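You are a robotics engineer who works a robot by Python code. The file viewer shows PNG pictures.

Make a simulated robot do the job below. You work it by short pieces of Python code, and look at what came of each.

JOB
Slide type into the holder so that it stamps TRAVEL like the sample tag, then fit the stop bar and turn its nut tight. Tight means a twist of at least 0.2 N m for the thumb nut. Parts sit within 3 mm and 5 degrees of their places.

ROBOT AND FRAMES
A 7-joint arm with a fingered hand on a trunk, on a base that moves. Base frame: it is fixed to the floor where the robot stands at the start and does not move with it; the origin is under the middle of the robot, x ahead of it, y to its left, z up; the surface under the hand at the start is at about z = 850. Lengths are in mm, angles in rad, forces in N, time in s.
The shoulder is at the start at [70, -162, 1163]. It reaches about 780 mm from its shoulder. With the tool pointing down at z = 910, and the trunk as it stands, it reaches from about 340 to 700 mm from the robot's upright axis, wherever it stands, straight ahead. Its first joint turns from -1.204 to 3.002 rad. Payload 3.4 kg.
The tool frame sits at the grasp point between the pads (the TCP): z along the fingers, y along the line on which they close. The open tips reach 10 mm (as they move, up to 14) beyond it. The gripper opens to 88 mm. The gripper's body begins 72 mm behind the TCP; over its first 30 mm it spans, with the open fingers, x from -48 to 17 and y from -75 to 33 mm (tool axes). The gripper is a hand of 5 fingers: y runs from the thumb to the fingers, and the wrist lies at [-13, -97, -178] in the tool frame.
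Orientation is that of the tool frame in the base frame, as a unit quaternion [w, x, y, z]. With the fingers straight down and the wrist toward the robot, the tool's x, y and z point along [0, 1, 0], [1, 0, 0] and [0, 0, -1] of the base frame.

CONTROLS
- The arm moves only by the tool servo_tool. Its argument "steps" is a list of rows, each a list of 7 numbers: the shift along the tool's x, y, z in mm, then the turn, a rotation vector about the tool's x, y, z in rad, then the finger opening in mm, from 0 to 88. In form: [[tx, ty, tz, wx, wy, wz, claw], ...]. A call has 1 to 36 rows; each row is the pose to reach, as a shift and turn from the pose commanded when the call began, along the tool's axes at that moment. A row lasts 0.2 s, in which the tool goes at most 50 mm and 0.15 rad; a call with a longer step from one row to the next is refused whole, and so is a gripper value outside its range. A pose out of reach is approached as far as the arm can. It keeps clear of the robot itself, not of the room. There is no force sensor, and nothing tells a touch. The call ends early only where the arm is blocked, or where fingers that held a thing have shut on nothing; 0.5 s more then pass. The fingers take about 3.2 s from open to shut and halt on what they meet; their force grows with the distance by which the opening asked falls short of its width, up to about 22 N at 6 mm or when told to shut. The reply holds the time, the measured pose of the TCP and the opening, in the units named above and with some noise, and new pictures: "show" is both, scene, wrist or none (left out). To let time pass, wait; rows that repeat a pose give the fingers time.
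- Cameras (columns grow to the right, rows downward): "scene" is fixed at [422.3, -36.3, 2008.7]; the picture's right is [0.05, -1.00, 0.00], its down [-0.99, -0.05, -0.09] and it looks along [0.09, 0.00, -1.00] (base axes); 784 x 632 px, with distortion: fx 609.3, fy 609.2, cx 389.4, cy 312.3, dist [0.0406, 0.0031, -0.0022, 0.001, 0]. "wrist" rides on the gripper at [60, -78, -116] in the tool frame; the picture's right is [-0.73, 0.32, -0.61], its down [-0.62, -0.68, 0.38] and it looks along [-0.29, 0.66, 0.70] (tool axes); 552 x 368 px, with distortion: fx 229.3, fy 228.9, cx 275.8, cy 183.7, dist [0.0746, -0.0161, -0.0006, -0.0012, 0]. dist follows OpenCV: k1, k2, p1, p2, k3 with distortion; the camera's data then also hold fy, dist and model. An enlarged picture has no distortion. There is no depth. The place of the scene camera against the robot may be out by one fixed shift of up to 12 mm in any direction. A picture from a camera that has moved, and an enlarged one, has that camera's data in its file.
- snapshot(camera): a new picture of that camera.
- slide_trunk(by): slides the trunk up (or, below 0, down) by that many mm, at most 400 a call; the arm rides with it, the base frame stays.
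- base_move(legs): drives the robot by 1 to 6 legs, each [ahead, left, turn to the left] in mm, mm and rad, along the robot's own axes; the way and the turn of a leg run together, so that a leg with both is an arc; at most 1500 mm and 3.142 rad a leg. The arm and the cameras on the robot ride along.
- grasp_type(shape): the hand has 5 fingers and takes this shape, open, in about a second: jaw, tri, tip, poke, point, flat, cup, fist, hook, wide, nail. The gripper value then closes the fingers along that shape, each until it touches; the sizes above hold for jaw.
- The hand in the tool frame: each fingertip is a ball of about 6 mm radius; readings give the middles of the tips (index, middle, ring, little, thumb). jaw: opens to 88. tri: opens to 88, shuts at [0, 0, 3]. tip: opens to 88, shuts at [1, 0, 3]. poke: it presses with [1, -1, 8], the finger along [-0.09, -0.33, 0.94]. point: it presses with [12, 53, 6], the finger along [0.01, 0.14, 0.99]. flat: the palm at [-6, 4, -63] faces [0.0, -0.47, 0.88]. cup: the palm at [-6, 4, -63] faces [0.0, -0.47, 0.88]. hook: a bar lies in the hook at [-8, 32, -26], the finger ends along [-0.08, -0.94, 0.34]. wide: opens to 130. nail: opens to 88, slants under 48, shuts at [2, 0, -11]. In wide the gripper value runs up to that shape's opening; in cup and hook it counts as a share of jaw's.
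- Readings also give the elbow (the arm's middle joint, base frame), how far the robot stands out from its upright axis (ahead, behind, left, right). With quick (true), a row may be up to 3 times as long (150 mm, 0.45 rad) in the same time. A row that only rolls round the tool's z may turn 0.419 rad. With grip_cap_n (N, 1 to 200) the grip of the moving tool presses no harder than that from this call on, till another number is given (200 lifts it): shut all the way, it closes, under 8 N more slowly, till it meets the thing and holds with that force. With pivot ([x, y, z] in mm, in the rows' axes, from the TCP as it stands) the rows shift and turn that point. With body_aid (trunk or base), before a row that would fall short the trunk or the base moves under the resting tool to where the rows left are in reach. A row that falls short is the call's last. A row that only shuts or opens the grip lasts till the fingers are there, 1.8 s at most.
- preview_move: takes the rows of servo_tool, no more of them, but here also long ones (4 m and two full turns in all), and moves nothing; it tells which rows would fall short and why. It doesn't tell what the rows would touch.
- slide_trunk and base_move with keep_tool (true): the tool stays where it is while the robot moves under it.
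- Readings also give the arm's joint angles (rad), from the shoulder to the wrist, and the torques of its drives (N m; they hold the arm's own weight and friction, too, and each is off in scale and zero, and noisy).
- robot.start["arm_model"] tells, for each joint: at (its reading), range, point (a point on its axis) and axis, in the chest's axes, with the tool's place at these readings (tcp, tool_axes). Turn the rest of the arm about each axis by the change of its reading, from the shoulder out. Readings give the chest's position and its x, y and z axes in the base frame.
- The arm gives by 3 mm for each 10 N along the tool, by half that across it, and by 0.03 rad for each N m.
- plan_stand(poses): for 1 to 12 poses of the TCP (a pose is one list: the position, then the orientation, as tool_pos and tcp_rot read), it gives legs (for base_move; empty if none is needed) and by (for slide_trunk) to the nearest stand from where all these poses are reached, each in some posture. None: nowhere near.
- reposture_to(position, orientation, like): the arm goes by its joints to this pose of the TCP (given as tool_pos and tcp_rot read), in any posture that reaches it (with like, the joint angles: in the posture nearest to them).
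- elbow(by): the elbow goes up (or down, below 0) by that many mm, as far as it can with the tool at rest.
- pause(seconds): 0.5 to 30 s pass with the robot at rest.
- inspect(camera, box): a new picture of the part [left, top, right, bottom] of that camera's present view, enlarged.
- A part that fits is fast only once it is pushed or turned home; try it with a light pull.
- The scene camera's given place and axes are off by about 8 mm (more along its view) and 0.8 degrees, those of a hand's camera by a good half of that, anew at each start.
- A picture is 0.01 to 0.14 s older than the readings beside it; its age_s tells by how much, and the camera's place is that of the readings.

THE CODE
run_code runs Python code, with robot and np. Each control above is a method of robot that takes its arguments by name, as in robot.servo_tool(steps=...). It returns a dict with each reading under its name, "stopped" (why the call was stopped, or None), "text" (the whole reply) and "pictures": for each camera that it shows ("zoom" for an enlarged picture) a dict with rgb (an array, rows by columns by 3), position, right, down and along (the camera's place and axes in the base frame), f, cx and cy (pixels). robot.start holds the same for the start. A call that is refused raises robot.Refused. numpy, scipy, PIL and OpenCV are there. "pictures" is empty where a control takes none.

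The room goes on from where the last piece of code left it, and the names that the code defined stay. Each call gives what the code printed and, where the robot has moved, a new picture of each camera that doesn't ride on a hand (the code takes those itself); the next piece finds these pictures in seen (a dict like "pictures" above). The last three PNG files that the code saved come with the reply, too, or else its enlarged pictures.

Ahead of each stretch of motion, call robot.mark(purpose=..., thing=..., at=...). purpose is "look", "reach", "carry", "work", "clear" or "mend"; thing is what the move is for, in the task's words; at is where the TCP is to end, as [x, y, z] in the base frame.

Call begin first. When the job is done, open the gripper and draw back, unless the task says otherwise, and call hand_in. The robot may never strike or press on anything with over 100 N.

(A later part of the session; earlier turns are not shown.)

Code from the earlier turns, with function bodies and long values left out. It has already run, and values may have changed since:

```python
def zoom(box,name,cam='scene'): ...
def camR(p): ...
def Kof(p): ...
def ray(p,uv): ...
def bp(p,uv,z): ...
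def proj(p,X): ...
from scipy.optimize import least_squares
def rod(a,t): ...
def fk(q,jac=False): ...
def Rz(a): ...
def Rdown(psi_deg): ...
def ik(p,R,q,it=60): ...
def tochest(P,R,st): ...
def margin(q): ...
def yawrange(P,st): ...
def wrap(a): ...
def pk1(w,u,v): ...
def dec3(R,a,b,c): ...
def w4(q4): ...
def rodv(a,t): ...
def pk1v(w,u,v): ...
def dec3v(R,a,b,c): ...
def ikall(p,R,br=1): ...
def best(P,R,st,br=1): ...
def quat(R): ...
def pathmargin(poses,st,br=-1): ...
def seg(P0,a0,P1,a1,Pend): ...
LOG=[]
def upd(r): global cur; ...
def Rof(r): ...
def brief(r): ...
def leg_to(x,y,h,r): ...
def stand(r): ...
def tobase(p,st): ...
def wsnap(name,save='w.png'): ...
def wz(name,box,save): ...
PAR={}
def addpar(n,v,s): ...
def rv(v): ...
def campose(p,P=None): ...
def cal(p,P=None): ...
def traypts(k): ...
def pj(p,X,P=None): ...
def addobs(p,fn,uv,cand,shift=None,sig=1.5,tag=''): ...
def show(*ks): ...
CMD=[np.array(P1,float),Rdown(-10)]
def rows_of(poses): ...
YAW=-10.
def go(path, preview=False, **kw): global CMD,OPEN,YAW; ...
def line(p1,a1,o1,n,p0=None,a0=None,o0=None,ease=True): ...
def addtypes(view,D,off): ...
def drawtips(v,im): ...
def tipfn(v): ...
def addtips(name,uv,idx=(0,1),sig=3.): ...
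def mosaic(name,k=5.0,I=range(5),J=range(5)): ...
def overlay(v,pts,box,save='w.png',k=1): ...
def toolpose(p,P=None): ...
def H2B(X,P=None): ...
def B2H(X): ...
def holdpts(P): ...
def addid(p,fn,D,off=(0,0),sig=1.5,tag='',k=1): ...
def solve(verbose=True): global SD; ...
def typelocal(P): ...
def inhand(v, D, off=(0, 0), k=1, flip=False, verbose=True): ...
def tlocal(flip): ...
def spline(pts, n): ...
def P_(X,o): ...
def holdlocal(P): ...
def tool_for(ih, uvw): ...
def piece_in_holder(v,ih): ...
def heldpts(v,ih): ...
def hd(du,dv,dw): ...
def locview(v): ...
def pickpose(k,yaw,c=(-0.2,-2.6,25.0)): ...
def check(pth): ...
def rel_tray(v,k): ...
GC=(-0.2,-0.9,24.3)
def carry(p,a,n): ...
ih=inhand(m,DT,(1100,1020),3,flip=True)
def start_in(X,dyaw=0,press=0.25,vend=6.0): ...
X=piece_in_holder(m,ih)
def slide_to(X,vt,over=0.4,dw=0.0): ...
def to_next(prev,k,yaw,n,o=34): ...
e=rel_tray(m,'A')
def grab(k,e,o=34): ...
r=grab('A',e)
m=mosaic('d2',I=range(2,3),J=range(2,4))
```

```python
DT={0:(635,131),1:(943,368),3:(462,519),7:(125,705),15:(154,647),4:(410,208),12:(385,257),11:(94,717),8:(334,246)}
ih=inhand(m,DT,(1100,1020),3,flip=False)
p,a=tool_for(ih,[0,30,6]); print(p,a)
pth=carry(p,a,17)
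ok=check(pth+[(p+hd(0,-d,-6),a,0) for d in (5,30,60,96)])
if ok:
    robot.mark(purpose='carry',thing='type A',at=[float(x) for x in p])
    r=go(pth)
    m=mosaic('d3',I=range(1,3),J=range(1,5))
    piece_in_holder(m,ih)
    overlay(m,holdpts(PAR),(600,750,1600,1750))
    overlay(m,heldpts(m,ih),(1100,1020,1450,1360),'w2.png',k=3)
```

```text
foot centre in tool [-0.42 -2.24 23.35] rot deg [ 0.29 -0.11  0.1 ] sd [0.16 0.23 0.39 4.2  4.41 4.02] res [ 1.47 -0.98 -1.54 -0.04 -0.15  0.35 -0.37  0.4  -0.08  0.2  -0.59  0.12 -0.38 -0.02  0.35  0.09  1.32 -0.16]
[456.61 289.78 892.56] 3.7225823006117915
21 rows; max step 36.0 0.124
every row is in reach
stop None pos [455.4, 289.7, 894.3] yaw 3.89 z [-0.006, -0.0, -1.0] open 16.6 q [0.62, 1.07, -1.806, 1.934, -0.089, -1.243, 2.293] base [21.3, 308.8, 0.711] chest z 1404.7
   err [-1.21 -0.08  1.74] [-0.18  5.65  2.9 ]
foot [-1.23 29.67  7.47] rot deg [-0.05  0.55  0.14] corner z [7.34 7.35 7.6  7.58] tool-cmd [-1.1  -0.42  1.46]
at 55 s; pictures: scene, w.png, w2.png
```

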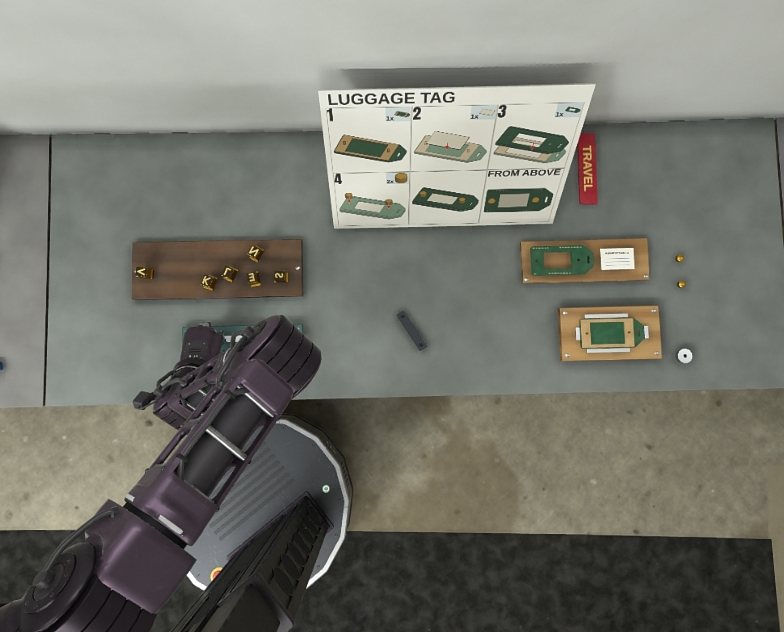

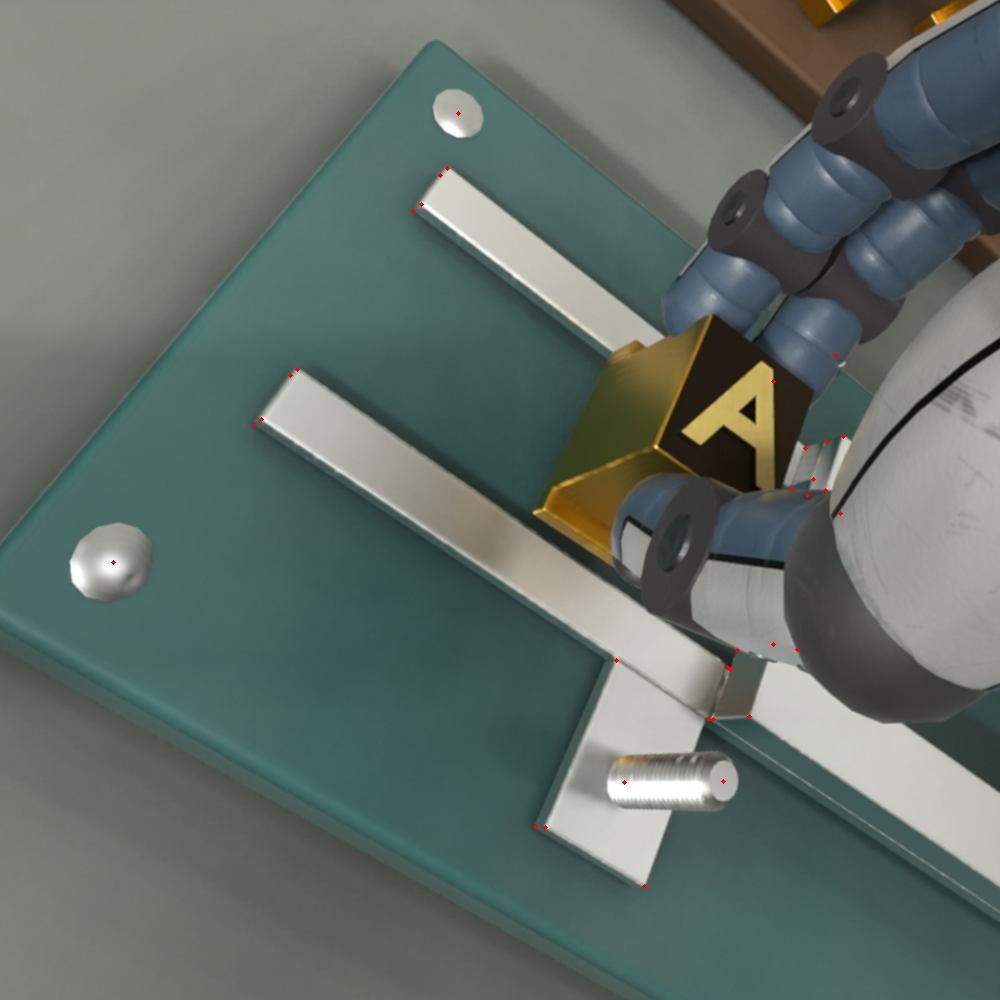

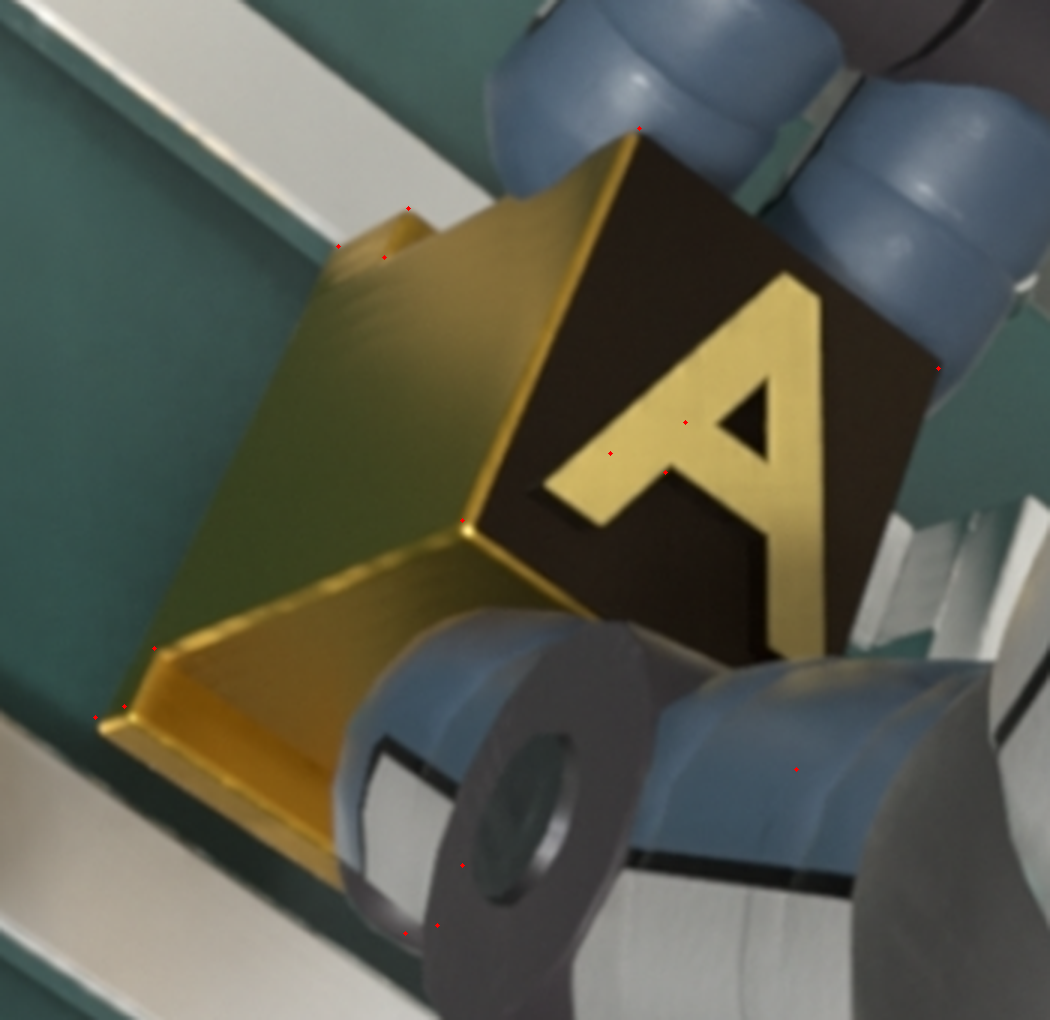

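```python
def inhand(v,D,off=(1100,1020),k=3,flip=False,z0=None):
    idx=np.array(list(D)); uv=(np.array(list(D.values()),float)+.5)/k-.5+off
    pt,Rt=toolpose(v); L=tlocal(flip); R0=np.array([[0,1,0],[1,0,0],[0,0,-1.]])
    def f(x): return np.r_[(pj(v,pt+(L[idx]@(rv(x[3:])@R0).T+x[:3])@Rt.T)-uv).ravel()/1.0,x[3:]/200,0 if z0 is None else (x[2]-z0)/.5]
    s=least_squares(f,np.array([0,0,22,0,0,0.]),x_scale='jac')
    print('foot centre in tool',s.x[:3],'rot deg',np.degrees(s.x[3:]/1e3),'maxres',np.abs(s.fun).max().round(1))
    return s.x[:3],rv(s.x[3:])@R0,flip
addid(m,holdpts,{0:(448,168),1:(421,204),2:(298,369),3:(261,419),18:(458,113),19:(112,562),17:(723,781),36:(545,827),37:(644,886),38:(616,659),9:(749,716),4:(843,435)},(600,750),tag='d3',sig=1.2)
locview(m)
DT={0:(637,133),1:(942,366),3:(467,529),7:(134,716),15:(161,657),4:(409,211),12:(385,261),11:(100,728),8:(336,249)}
ih=inhand(m,DT,z0=24.2); X=piece_in_holder(m,ih)
```

```text
vd3 [ 0.   -0.01 -0.02 -0.19  0.39 -0.02] sd [0.09 0.1  0.15 2.88 2.69 1.34] maxres 0.7
foot centre in tool [-0.83 -2.08 23.63] rot deg [ 0.25 -0.25 -0.94] maxres 1.1
foot [-1.08 29.25  7.18] rot deg [-0.2   0.54  1.17] corner z [7.03 7.09 7.33 7.27] tool-cmd [-1.1  -0.43  1.44]
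at 55 s; pictures: none, as the robot has not moved
```

```python
robot.mark(purpose='work',thing='type A',at=[float(x) for x in CMD[0]+hd(1,-95,-7.2)])
X[:,0]+=0.3
r=start_in(X,-1.1,press=0.1,vend=7); print(r['fingertips'],r['joint torques'],LOG[-2]['joint torques'])
m=mosaic('d4',I=range(1,3),J=range(1,5))
piece_in_holder(m,ih)
overlay(m,holdpts(PAR),(600,700,1600,1700))
overlay(m,heldpts(m,ih),(1100,1020,1450,1360),'w2.png',k=3)
```

```text
stop None pos [457.8, 267.9, 887.0] yaw 2.84 z [-0.004, 0.001, -1.0] open 17.0 q [0.583, 1.103, -1.805, 1.908, -0.124, -1.197, 2.332] base [21.3, 308.9, 0.711] chest z 1404.8
   err [-1.    0.27  1.72] [1.32 4.28 3.76]
[[6.5, 10.9, 3.2], [-7.0, 12.0, 2.6], [-20.8, -4.3, -54.7], [-30.7, -4.7, -60.4], [-0.4, -16.7, 1.6]] [4.37, 5.18, 1.49, 0.32, -0.02, -0.21, 0.04] [6.4, 4.28, 3.01, 0.63, -0.38, -0.34, 0.04]
foot [ 0.26  7.79 -0.15] rot deg [-0.11  0.51  0.21] corner z [-0.28 -0.24 -0.02 -0.05] tool-cmd [-0.59  0.33  1.4 ]
at 56 s; pictures: scene, w.png, w2.png
```

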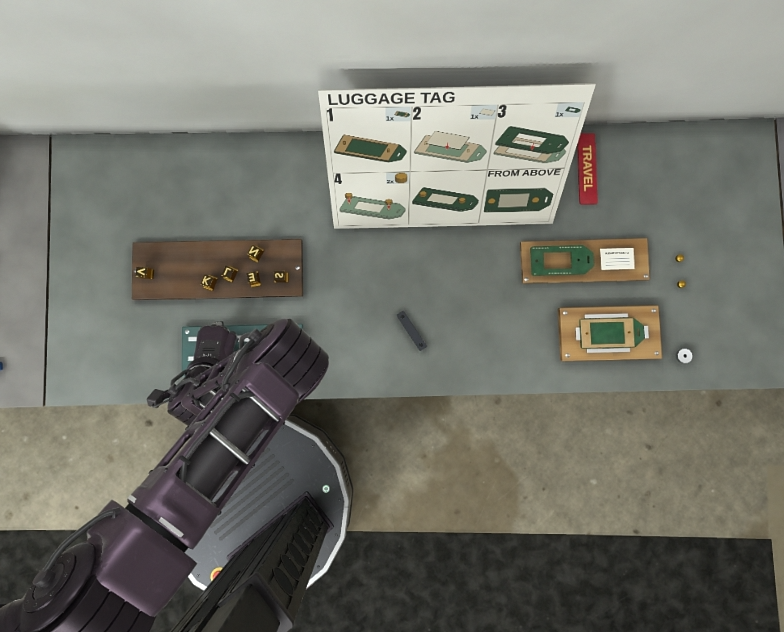

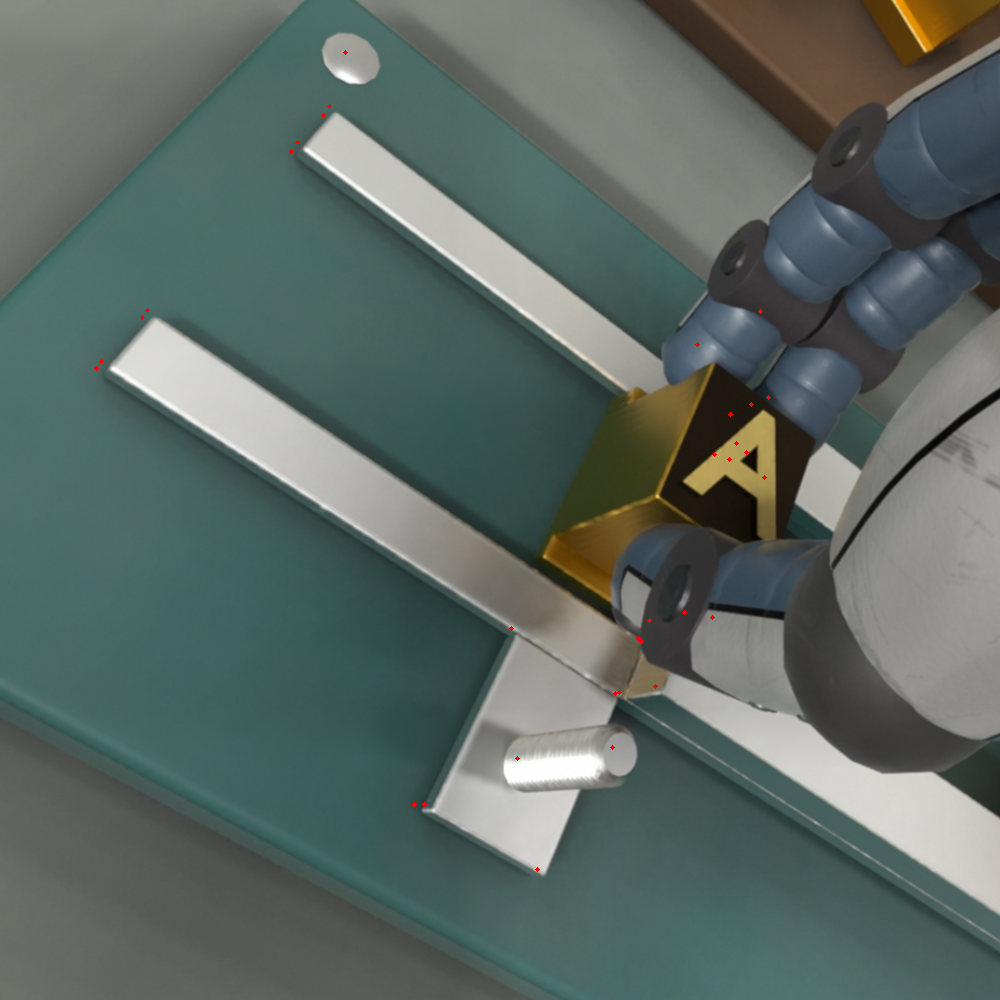

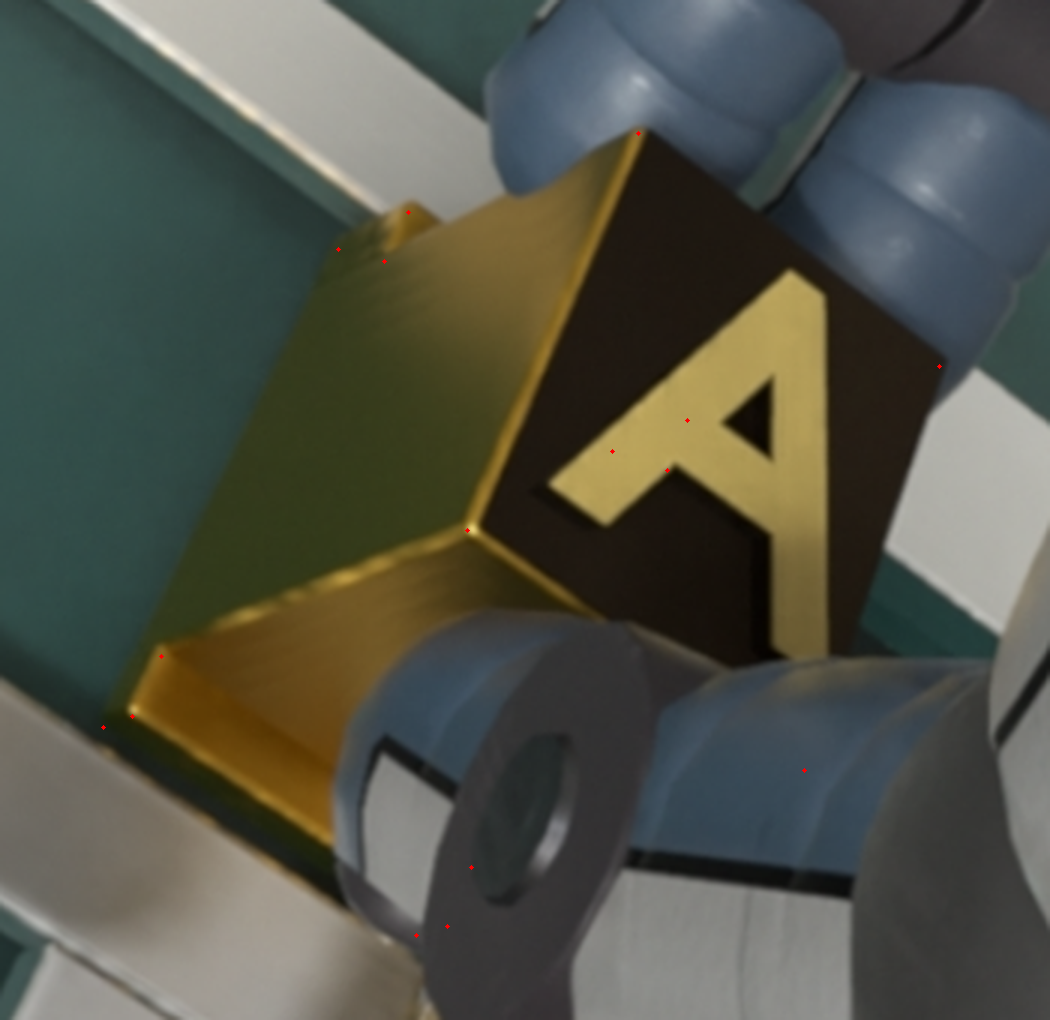

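```python
addid(m,holdpts,{0:(335,113),1:(303,149),2:(154,317),3:(110,368),18:(351,58),17:(621,754),36:(433,810),37:(544,875),38:(517,636),9:(662,693)},(600,700),tag='d4',sig=1.2)
locview(m)
ih=inhand(m,{0:(640,128),1:(948,363),3:(472,528),7:(133,710),15:(162,650),4:(410,202),12:(386,252)},z0=23.7); X=piece_in_holder(m,ih)
f=X[8:12].mean(0)
if abs(f[0])<1.5 and f[2]<0.7:
    r=slide_to(X,-65.2,over=1.0); print(r['fingertips'],r['joint torques'])
    m=mosaic('d5',I=range(1,3),J=range(1,5))
    piece_in_holder(m,ih)
    overlay(m,holdpts(PAR),(600,700,1650,1750))
    overlay(m,heldpts(m,ih),(1100,1020,1450,1360),'w2.png',k=3)
```

```text
vd4 [ 0.1   1.15  0.04 -0.51 -2.58 -0.37] sd [0.09 0.09 0.2  3.19 3.   1.49] maxres 0.9
foot centre in tool [-0.51 -1.93 23.14] rot deg [-0.26  0.17 -1.23] maxres 1.4
foot [0.64 9.24 0.37] rot deg [ 0.27 -0.15  0.48] corner z [0.45 0.37 0.3  0.38] tool-cmd [-0.49  1.47  1.44]
stop None pos [462.1, 194.9, 886.1] yaw 2.92 z [-0.006, 0.003, -1.0] open 17.0 q [0.478, 1.255, -1.815, 1.883, -0.283, -1.051, 2.454] base [21.3, 308.9, 0.711] chest z 1403.5
   err [-0.83  2.59  0.82] [2.7  5.72 5.14]
[[7.4, 11.5, 3.1], [-7.0, 12.0, 2.6], [-20.8, -4.3, -54.7], [-30.7, -4.7, -60.4], [-0.4, -16.7, 1.6]] [1.31, 8.82, -0.22, -1.46, 0.47, -0.64, -0.06]
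foot [ -0.43 -64.68  -0.23] rot deg [0.4  0.03 0.54] corner z [-0.17 -0.3  -0.28 -0.16] tool-cmd [-0.94  2.92  0.83]
at 58 s; pictures: scene, w.png, w2.png
```

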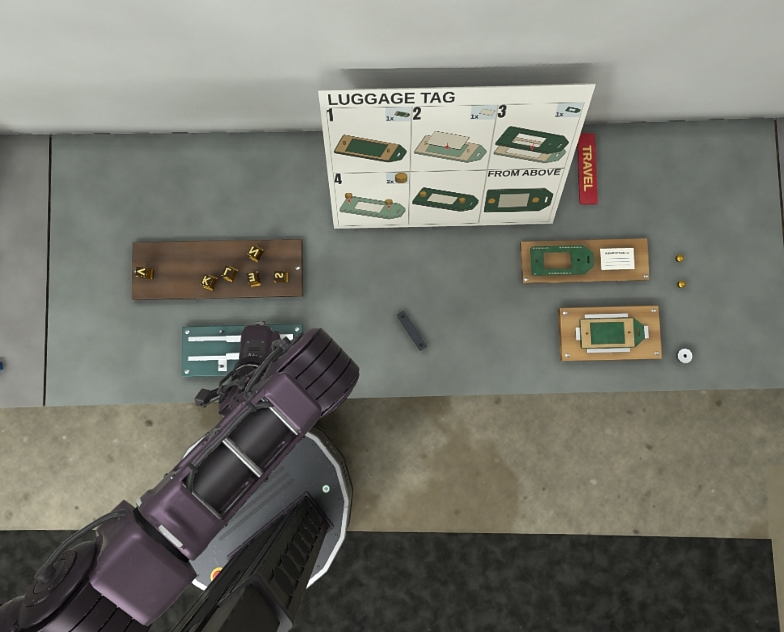

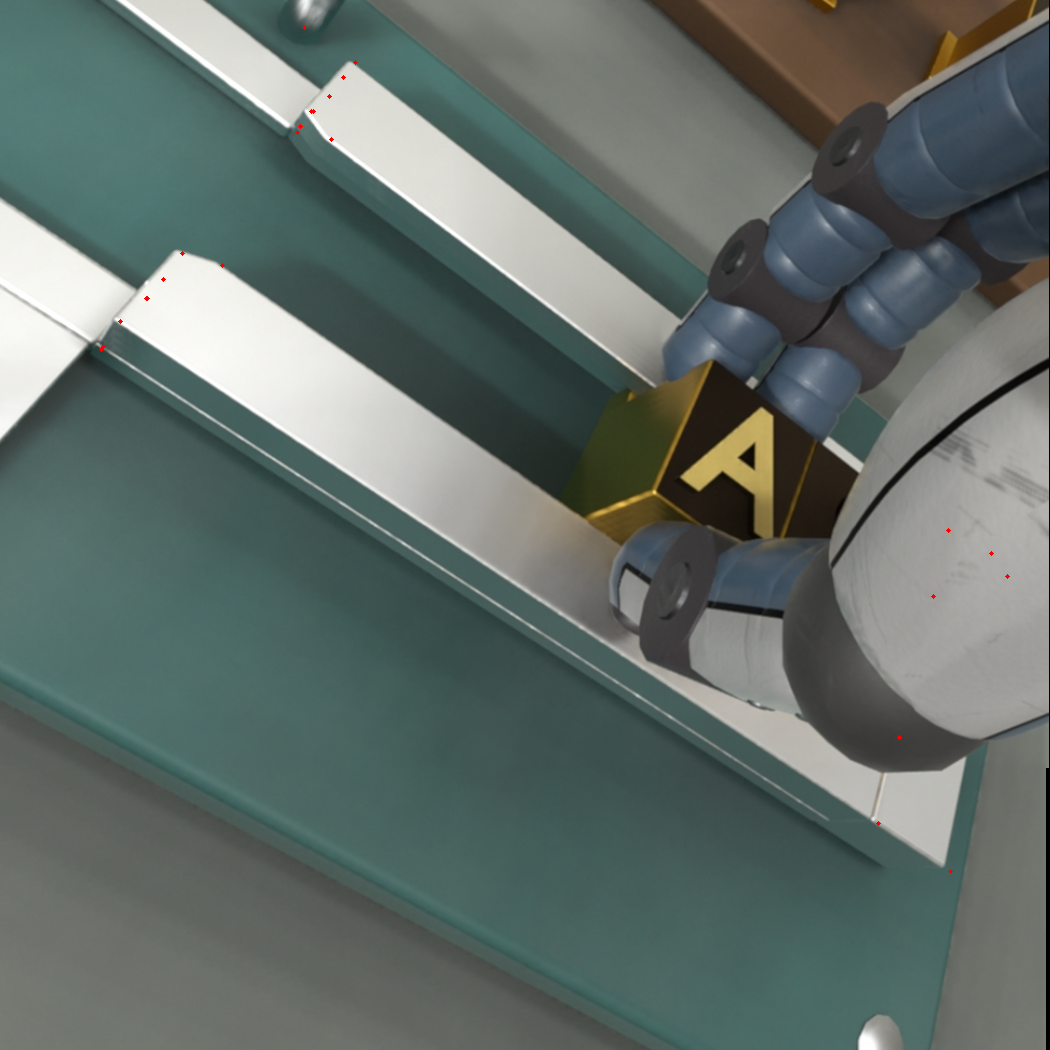

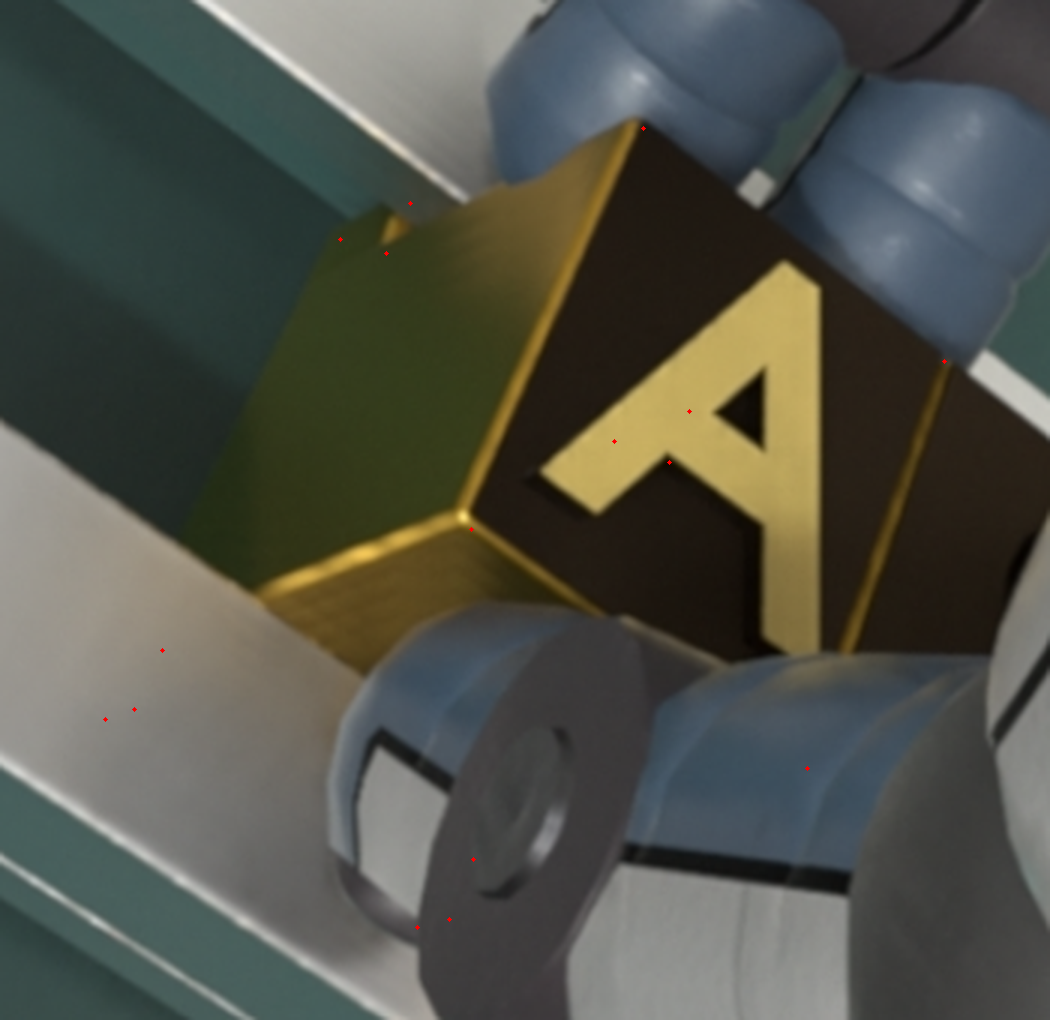

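```python
GC=(-0.2,-0.8,24.7)
r=to_next('A','V',89,16)
if r:
    m=mosaic('e1',I=range(1,3),J=range(2,5))
    overlay(m,traypts('V')(PAR)[:8],(1000,950,1450,1450),k=2); rel_tray(m,'V')
```

```text
18 rows; max step 22.0 0.123
every row is in reach
stop None pos [462.9, 191.6, 886.6] yaw 2.92 z [-0.004, 0.001, -1.0] open 35.1 q [0.476, 1.255, -1.815, 1.881, -0.281, -1.051, 2.454] base [21.3, 308.8, 0.711] chest z 1405.4
   err [-0.03 -0.71  1.32] [1.32 4.27 5.14]
stop None pos [590.0, 419.8, 905.2] yaw 88.62 z [0.0, 0.004, -1.0] open 35.1 q [1.084, 0.819, -2.046, 1.028, -0.202, 0.367, 1.431] base [21.3, 308.8, 0.711] chest z 1405.0
   err [ 0.17 -0.9   0.2 ] [ 4.   -0.05  2.15]
foot in tool [-0.58  0.17 44.61] tool-cmd [-0.41 -1.12 -0.43]
at 63 s; pictures: scene, w.png
```

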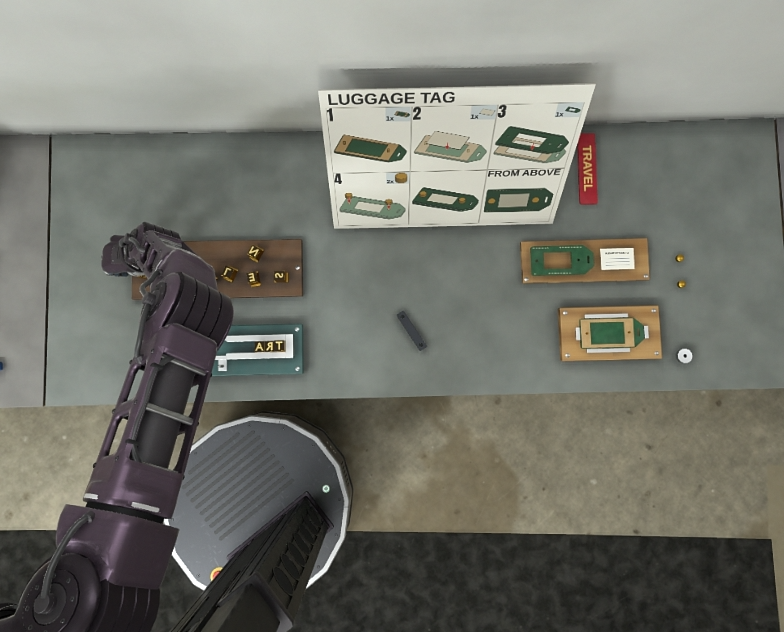

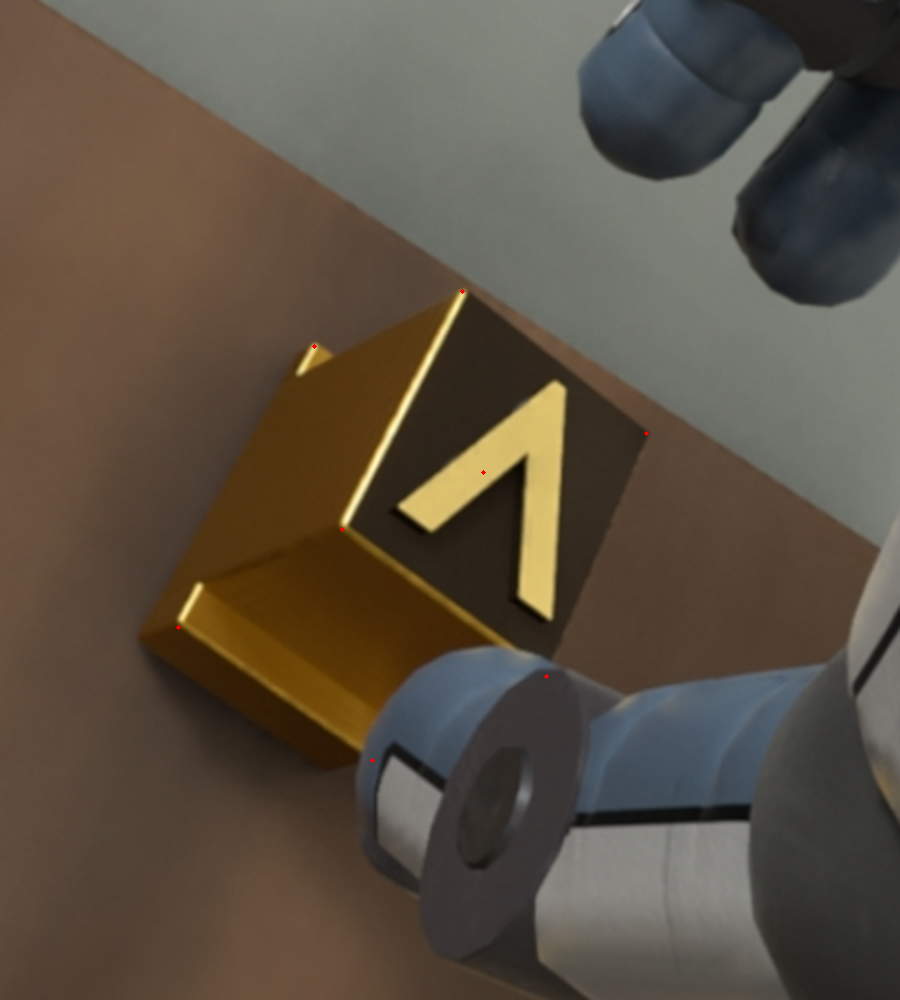

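```python
r=grab('V',np.array([-0.5,-1.1,-0.4]))
m=mosaic('e2',I=range(2,3),J=range(2,4)); print(toolpose(m)[0])
overlay(m,traypts('V')(PAR),(1100,1020,1450,1360),'w2.png',k=3)
```

```text
stop None pos [588.8, 422.2, 885.0] yaw 88.62 z [-0.004, 0.004, -1.0] open 16.6 q [1.007, 0.764, -1.986, 0.911, -0.178, 0.412, 1.382] base [21.3, 308.8, 0.711] chest z 1405.0
   err [-1.53  0.4   0.13] [4.05 3.95 2.15]
[[7.6, 13.2, 2.0], [-7.1, 14.2, 3.0], [-21.0, -6.0, -50.7], [-30.2, -7.5, -55.0], [-0.5, -14.7, 2.3]]
[588.07 421.7  885.01]
at 65 s; pictures: scene, w2.png
```

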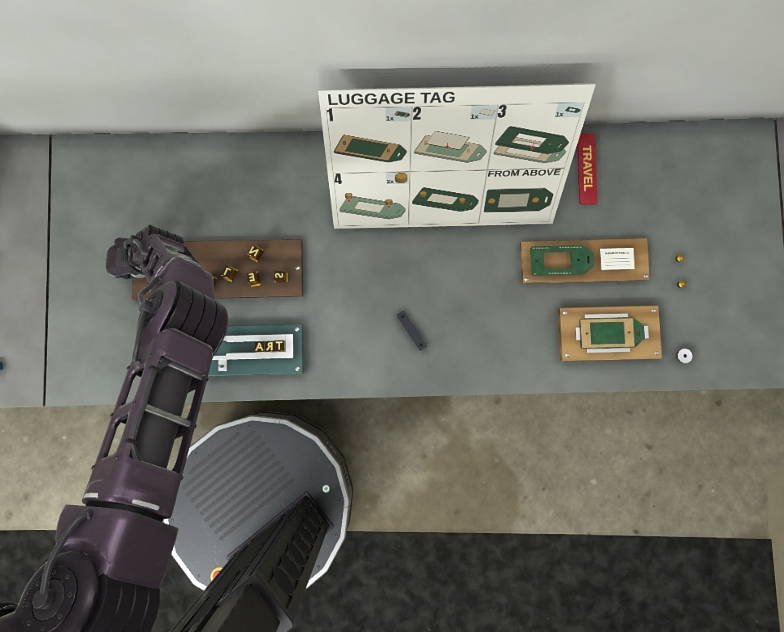

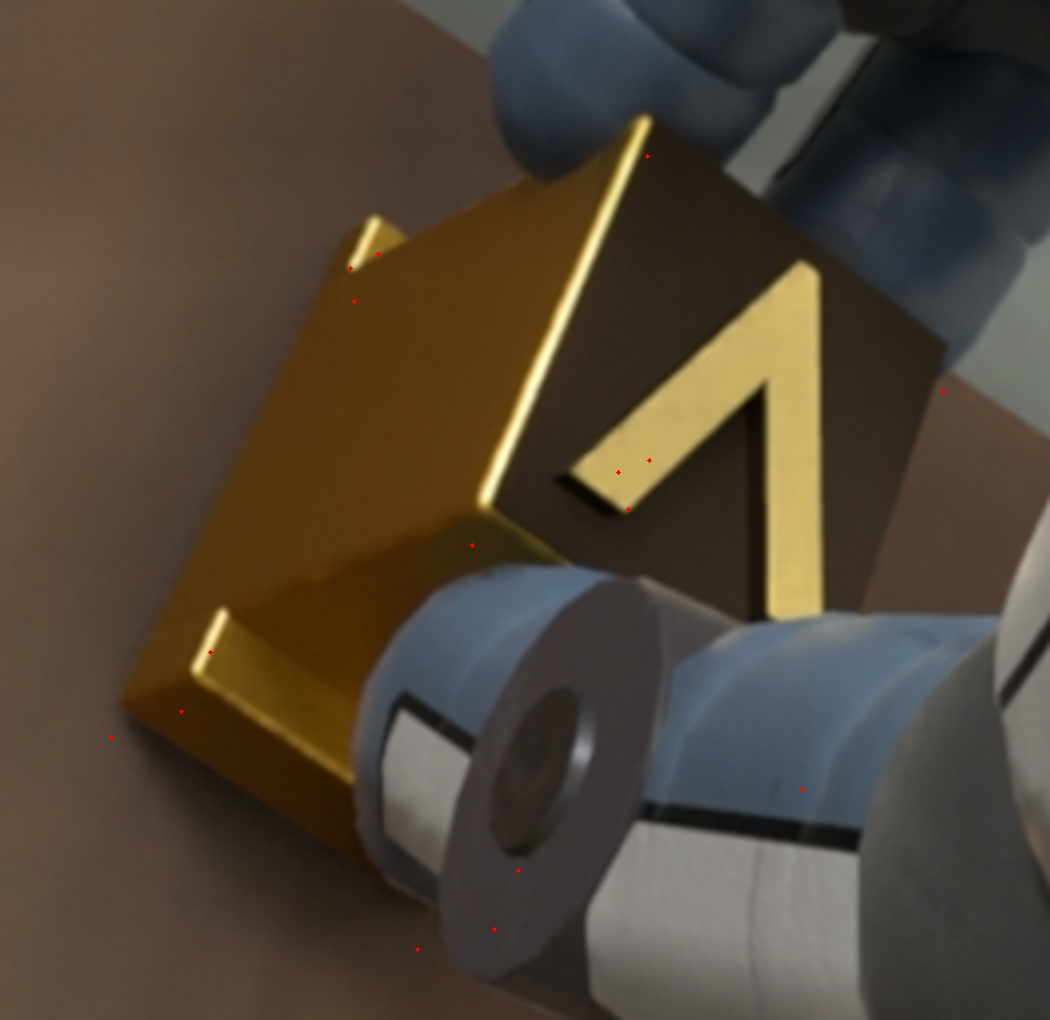

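```python
DT={0:(646,118),1:(947,344),3:(485,502),7:(197,669),15:(223,611),4:(375,218),12:(353,266),11:(121,699),8:(343,236)}
ih=inhand(m,DT,flip=True,z0=25)
def to_bay(k,name,n,box):
    global m,r
    p,a=tool_for(ih,[0,30,6]); pth=carry(p,a,n)
    if check(pth+[(p+hd(0,-d,-6),a,0) for d in (35,70)][:36-n]):
        robot.mark(purpose='carry',thing='type '+k,at=[float(x) for x in p])
        r=go(pth)
        m=mosaic(name,I=range(1,3),J=range(1,5))
        piece_in_holder(m,ih)
        overlay(m,holdpts(PAR),box)
        overlay(m,heldpts(m,ih),(1100,1020,1450,1360),'w2.png',k=3)
to_bay('V','e3',18,(600,700,1600,1700))
```

```text
foot centre in tool [-1.55  0.04 25.32] rot deg [ 0.78  0.18 -1.11] maxres 1.6
20 rows; max step 35.5 0.131
every row is in reach
stop None pos [453.5, 287.4, 893.8] yaw -177.65 z [-0.004, -0.002, -1.0] open 16.6 q [1.1, 0.895, -2.143, 1.278, -0.935, 1.002, 0.67] base [21.3, 308.9, 0.711] chest z 1405.9
   err [-1.02 -0.27 -0.73] [-1.51  4.21 -2.92]
foot [-0.94 29.43  5.45] rot deg [ 0.29  0.55 -0.19] corner z [5.37 5.28 5.53 5.62] tool-cmd [-0.8  -0.58 -0.55]
at 69 s; pictures: scene, w.png, w2.png
```

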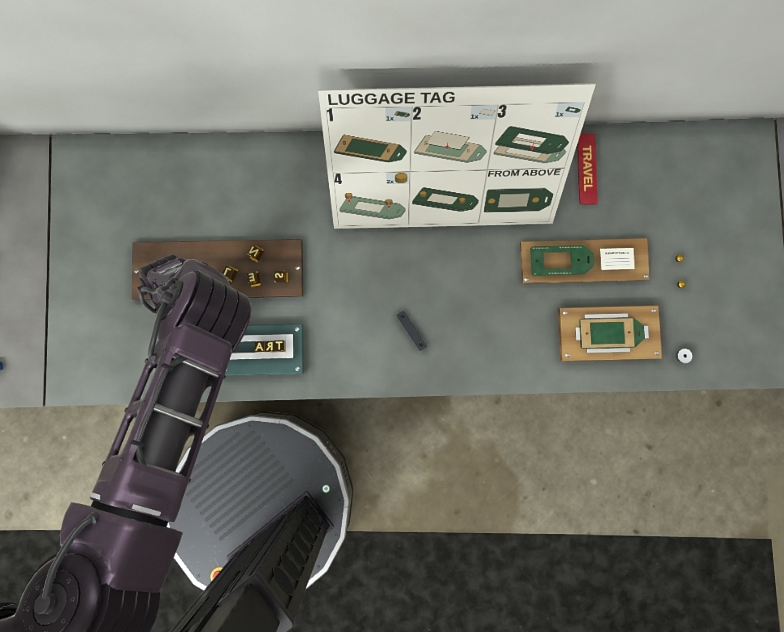

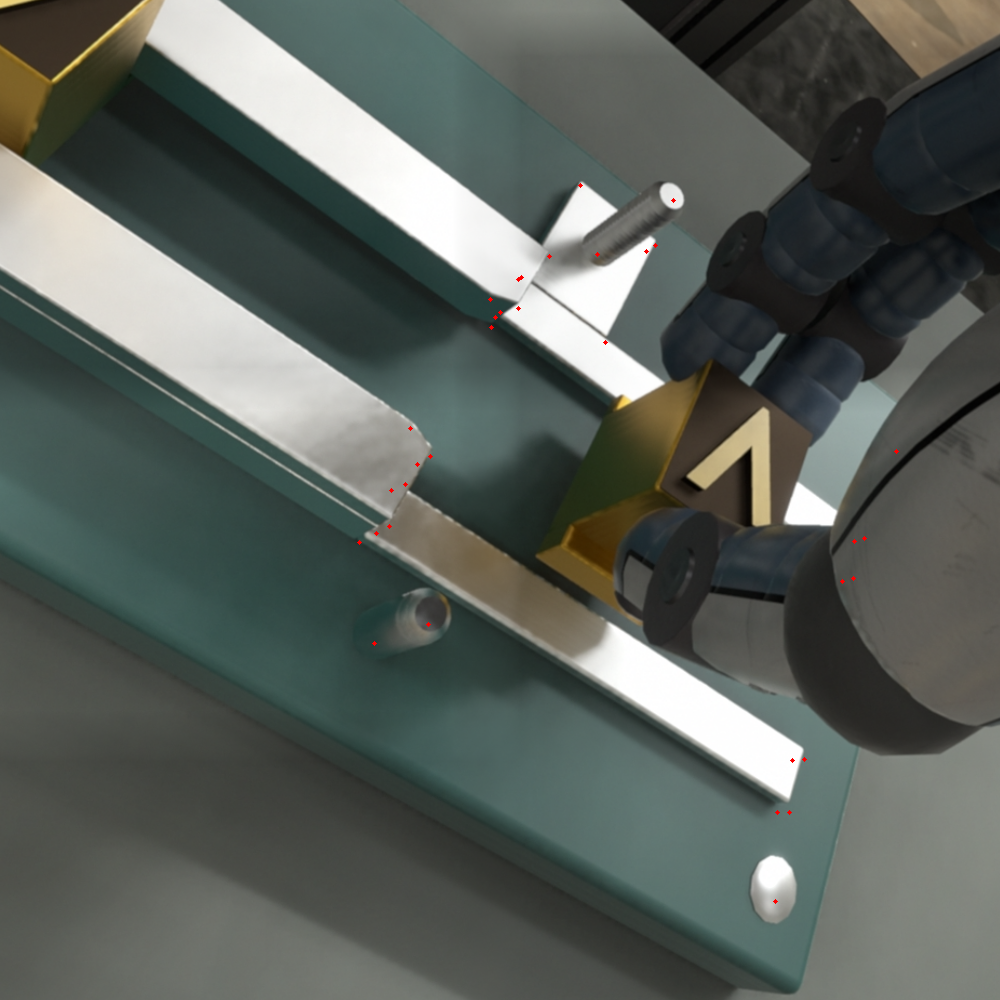

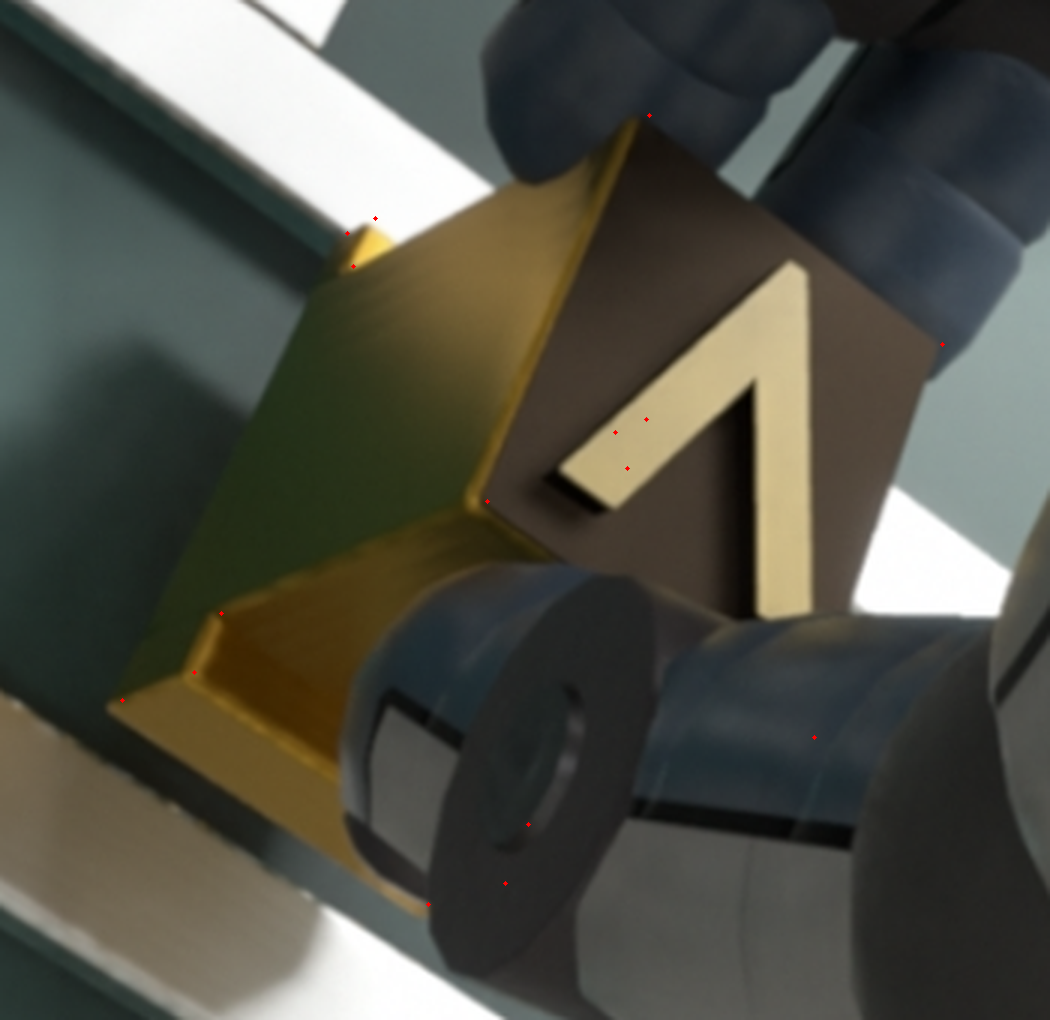

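```python
addid(m,holdpts,{0:(788,800),1:(803,748),18:(773.5,889),16:(429,613),17:(672,195),36:(655,240),37:(581,181),38:(606,335),9:(549,251),8:(517,302),7:(488,293),5:(430,447),6:(410,419),4:(391,517),26:(364,535)},(600,700),tag='e3',sig=1.3)
locview(m)
ih=inhand(m,{0:(636,120),1:(937,344),3:(474,501),7:(189,676),15:(215,617),4:(370,225),12:(346,271),11:(109,707),8:(337,241)},flip=True,z0=25.2); X=piece_in_holder(m,ih)
f=X[8:12].mean(0)
if abs(f[0])<1.5 and 4.5<f[2]<7.5:
    robot.mark(purpose='work',thing='type V',at=[float(x) for x in CMD[0]+hd(0,-77,-5.7)])
    X[:,0]-=0.2
    r=start_in(X,0,press=0.3,vend=7); print(r['fingertips'],r['joint torques'],LOG[-2]['joint torques'])
    m=mosaic('e4',I=range(1,3),J=range(2,5))
    piece_in_holder(m,ih)
    overlay(m,holdpts(PAR),(900,850,1650,1750),k=1.3)
    overlay(m,heldpts(m,ih),(1100,1020,1450,1360),'w2.png',k=3)
```

```text
ve3 [ 1.34  0.38  0.86 -4.46 -2.78 -0.72] sd [0.12 0.09 0.21 2.64 2.75 1.45] maxres 2.0
foot centre in tool [-1.41 -0.43 25.32] rot deg [ 1.1  -0.38 -0.93] maxres 1.7
foot [ 0.95 29.45  6.3 ] rot deg [ 0.01  1.01 -0.4 ] corner z [6.08 6.08 6.53 6.53] tool-cmd [ 0.54 -0.2   0.31]
stop None pos [454.6, 265.7, 887.9] yaw -177.89 z [-0.004, -0.001, -1.0] open 16.6 q [1.068, 0.93, -2.14, 1.265, -0.934, 0.995, 0.62] base [21.3, 308.9, 0.711] chest z 1405.9
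   err [-0.58  0.48 -0.03] [-1.51  4.21 -7.19]
[[7.0, 13.6, 2.8], [-6.8, 13.5, 3.2], [-21.6, -3.5, -54.9], [-31.0, -4.1, -59.4], [0.6, -15.3, 1.8]] [8.59, 3.07, 1.82, -1.46, 0.05, 0.35, 0.11] [10.43, 2.45, 2.82, -0.96, 0.28, 0.4, 0.11]
foot [-0.77  7.79 -0.17] rot deg [-0.23  0.87 -0.48] corner z [-0.4  -0.33  0.06 -0.01] tool-cmd [-0.41  0.43  0.44]
at 71 s; pictures: scene, w.png, w2.png
```

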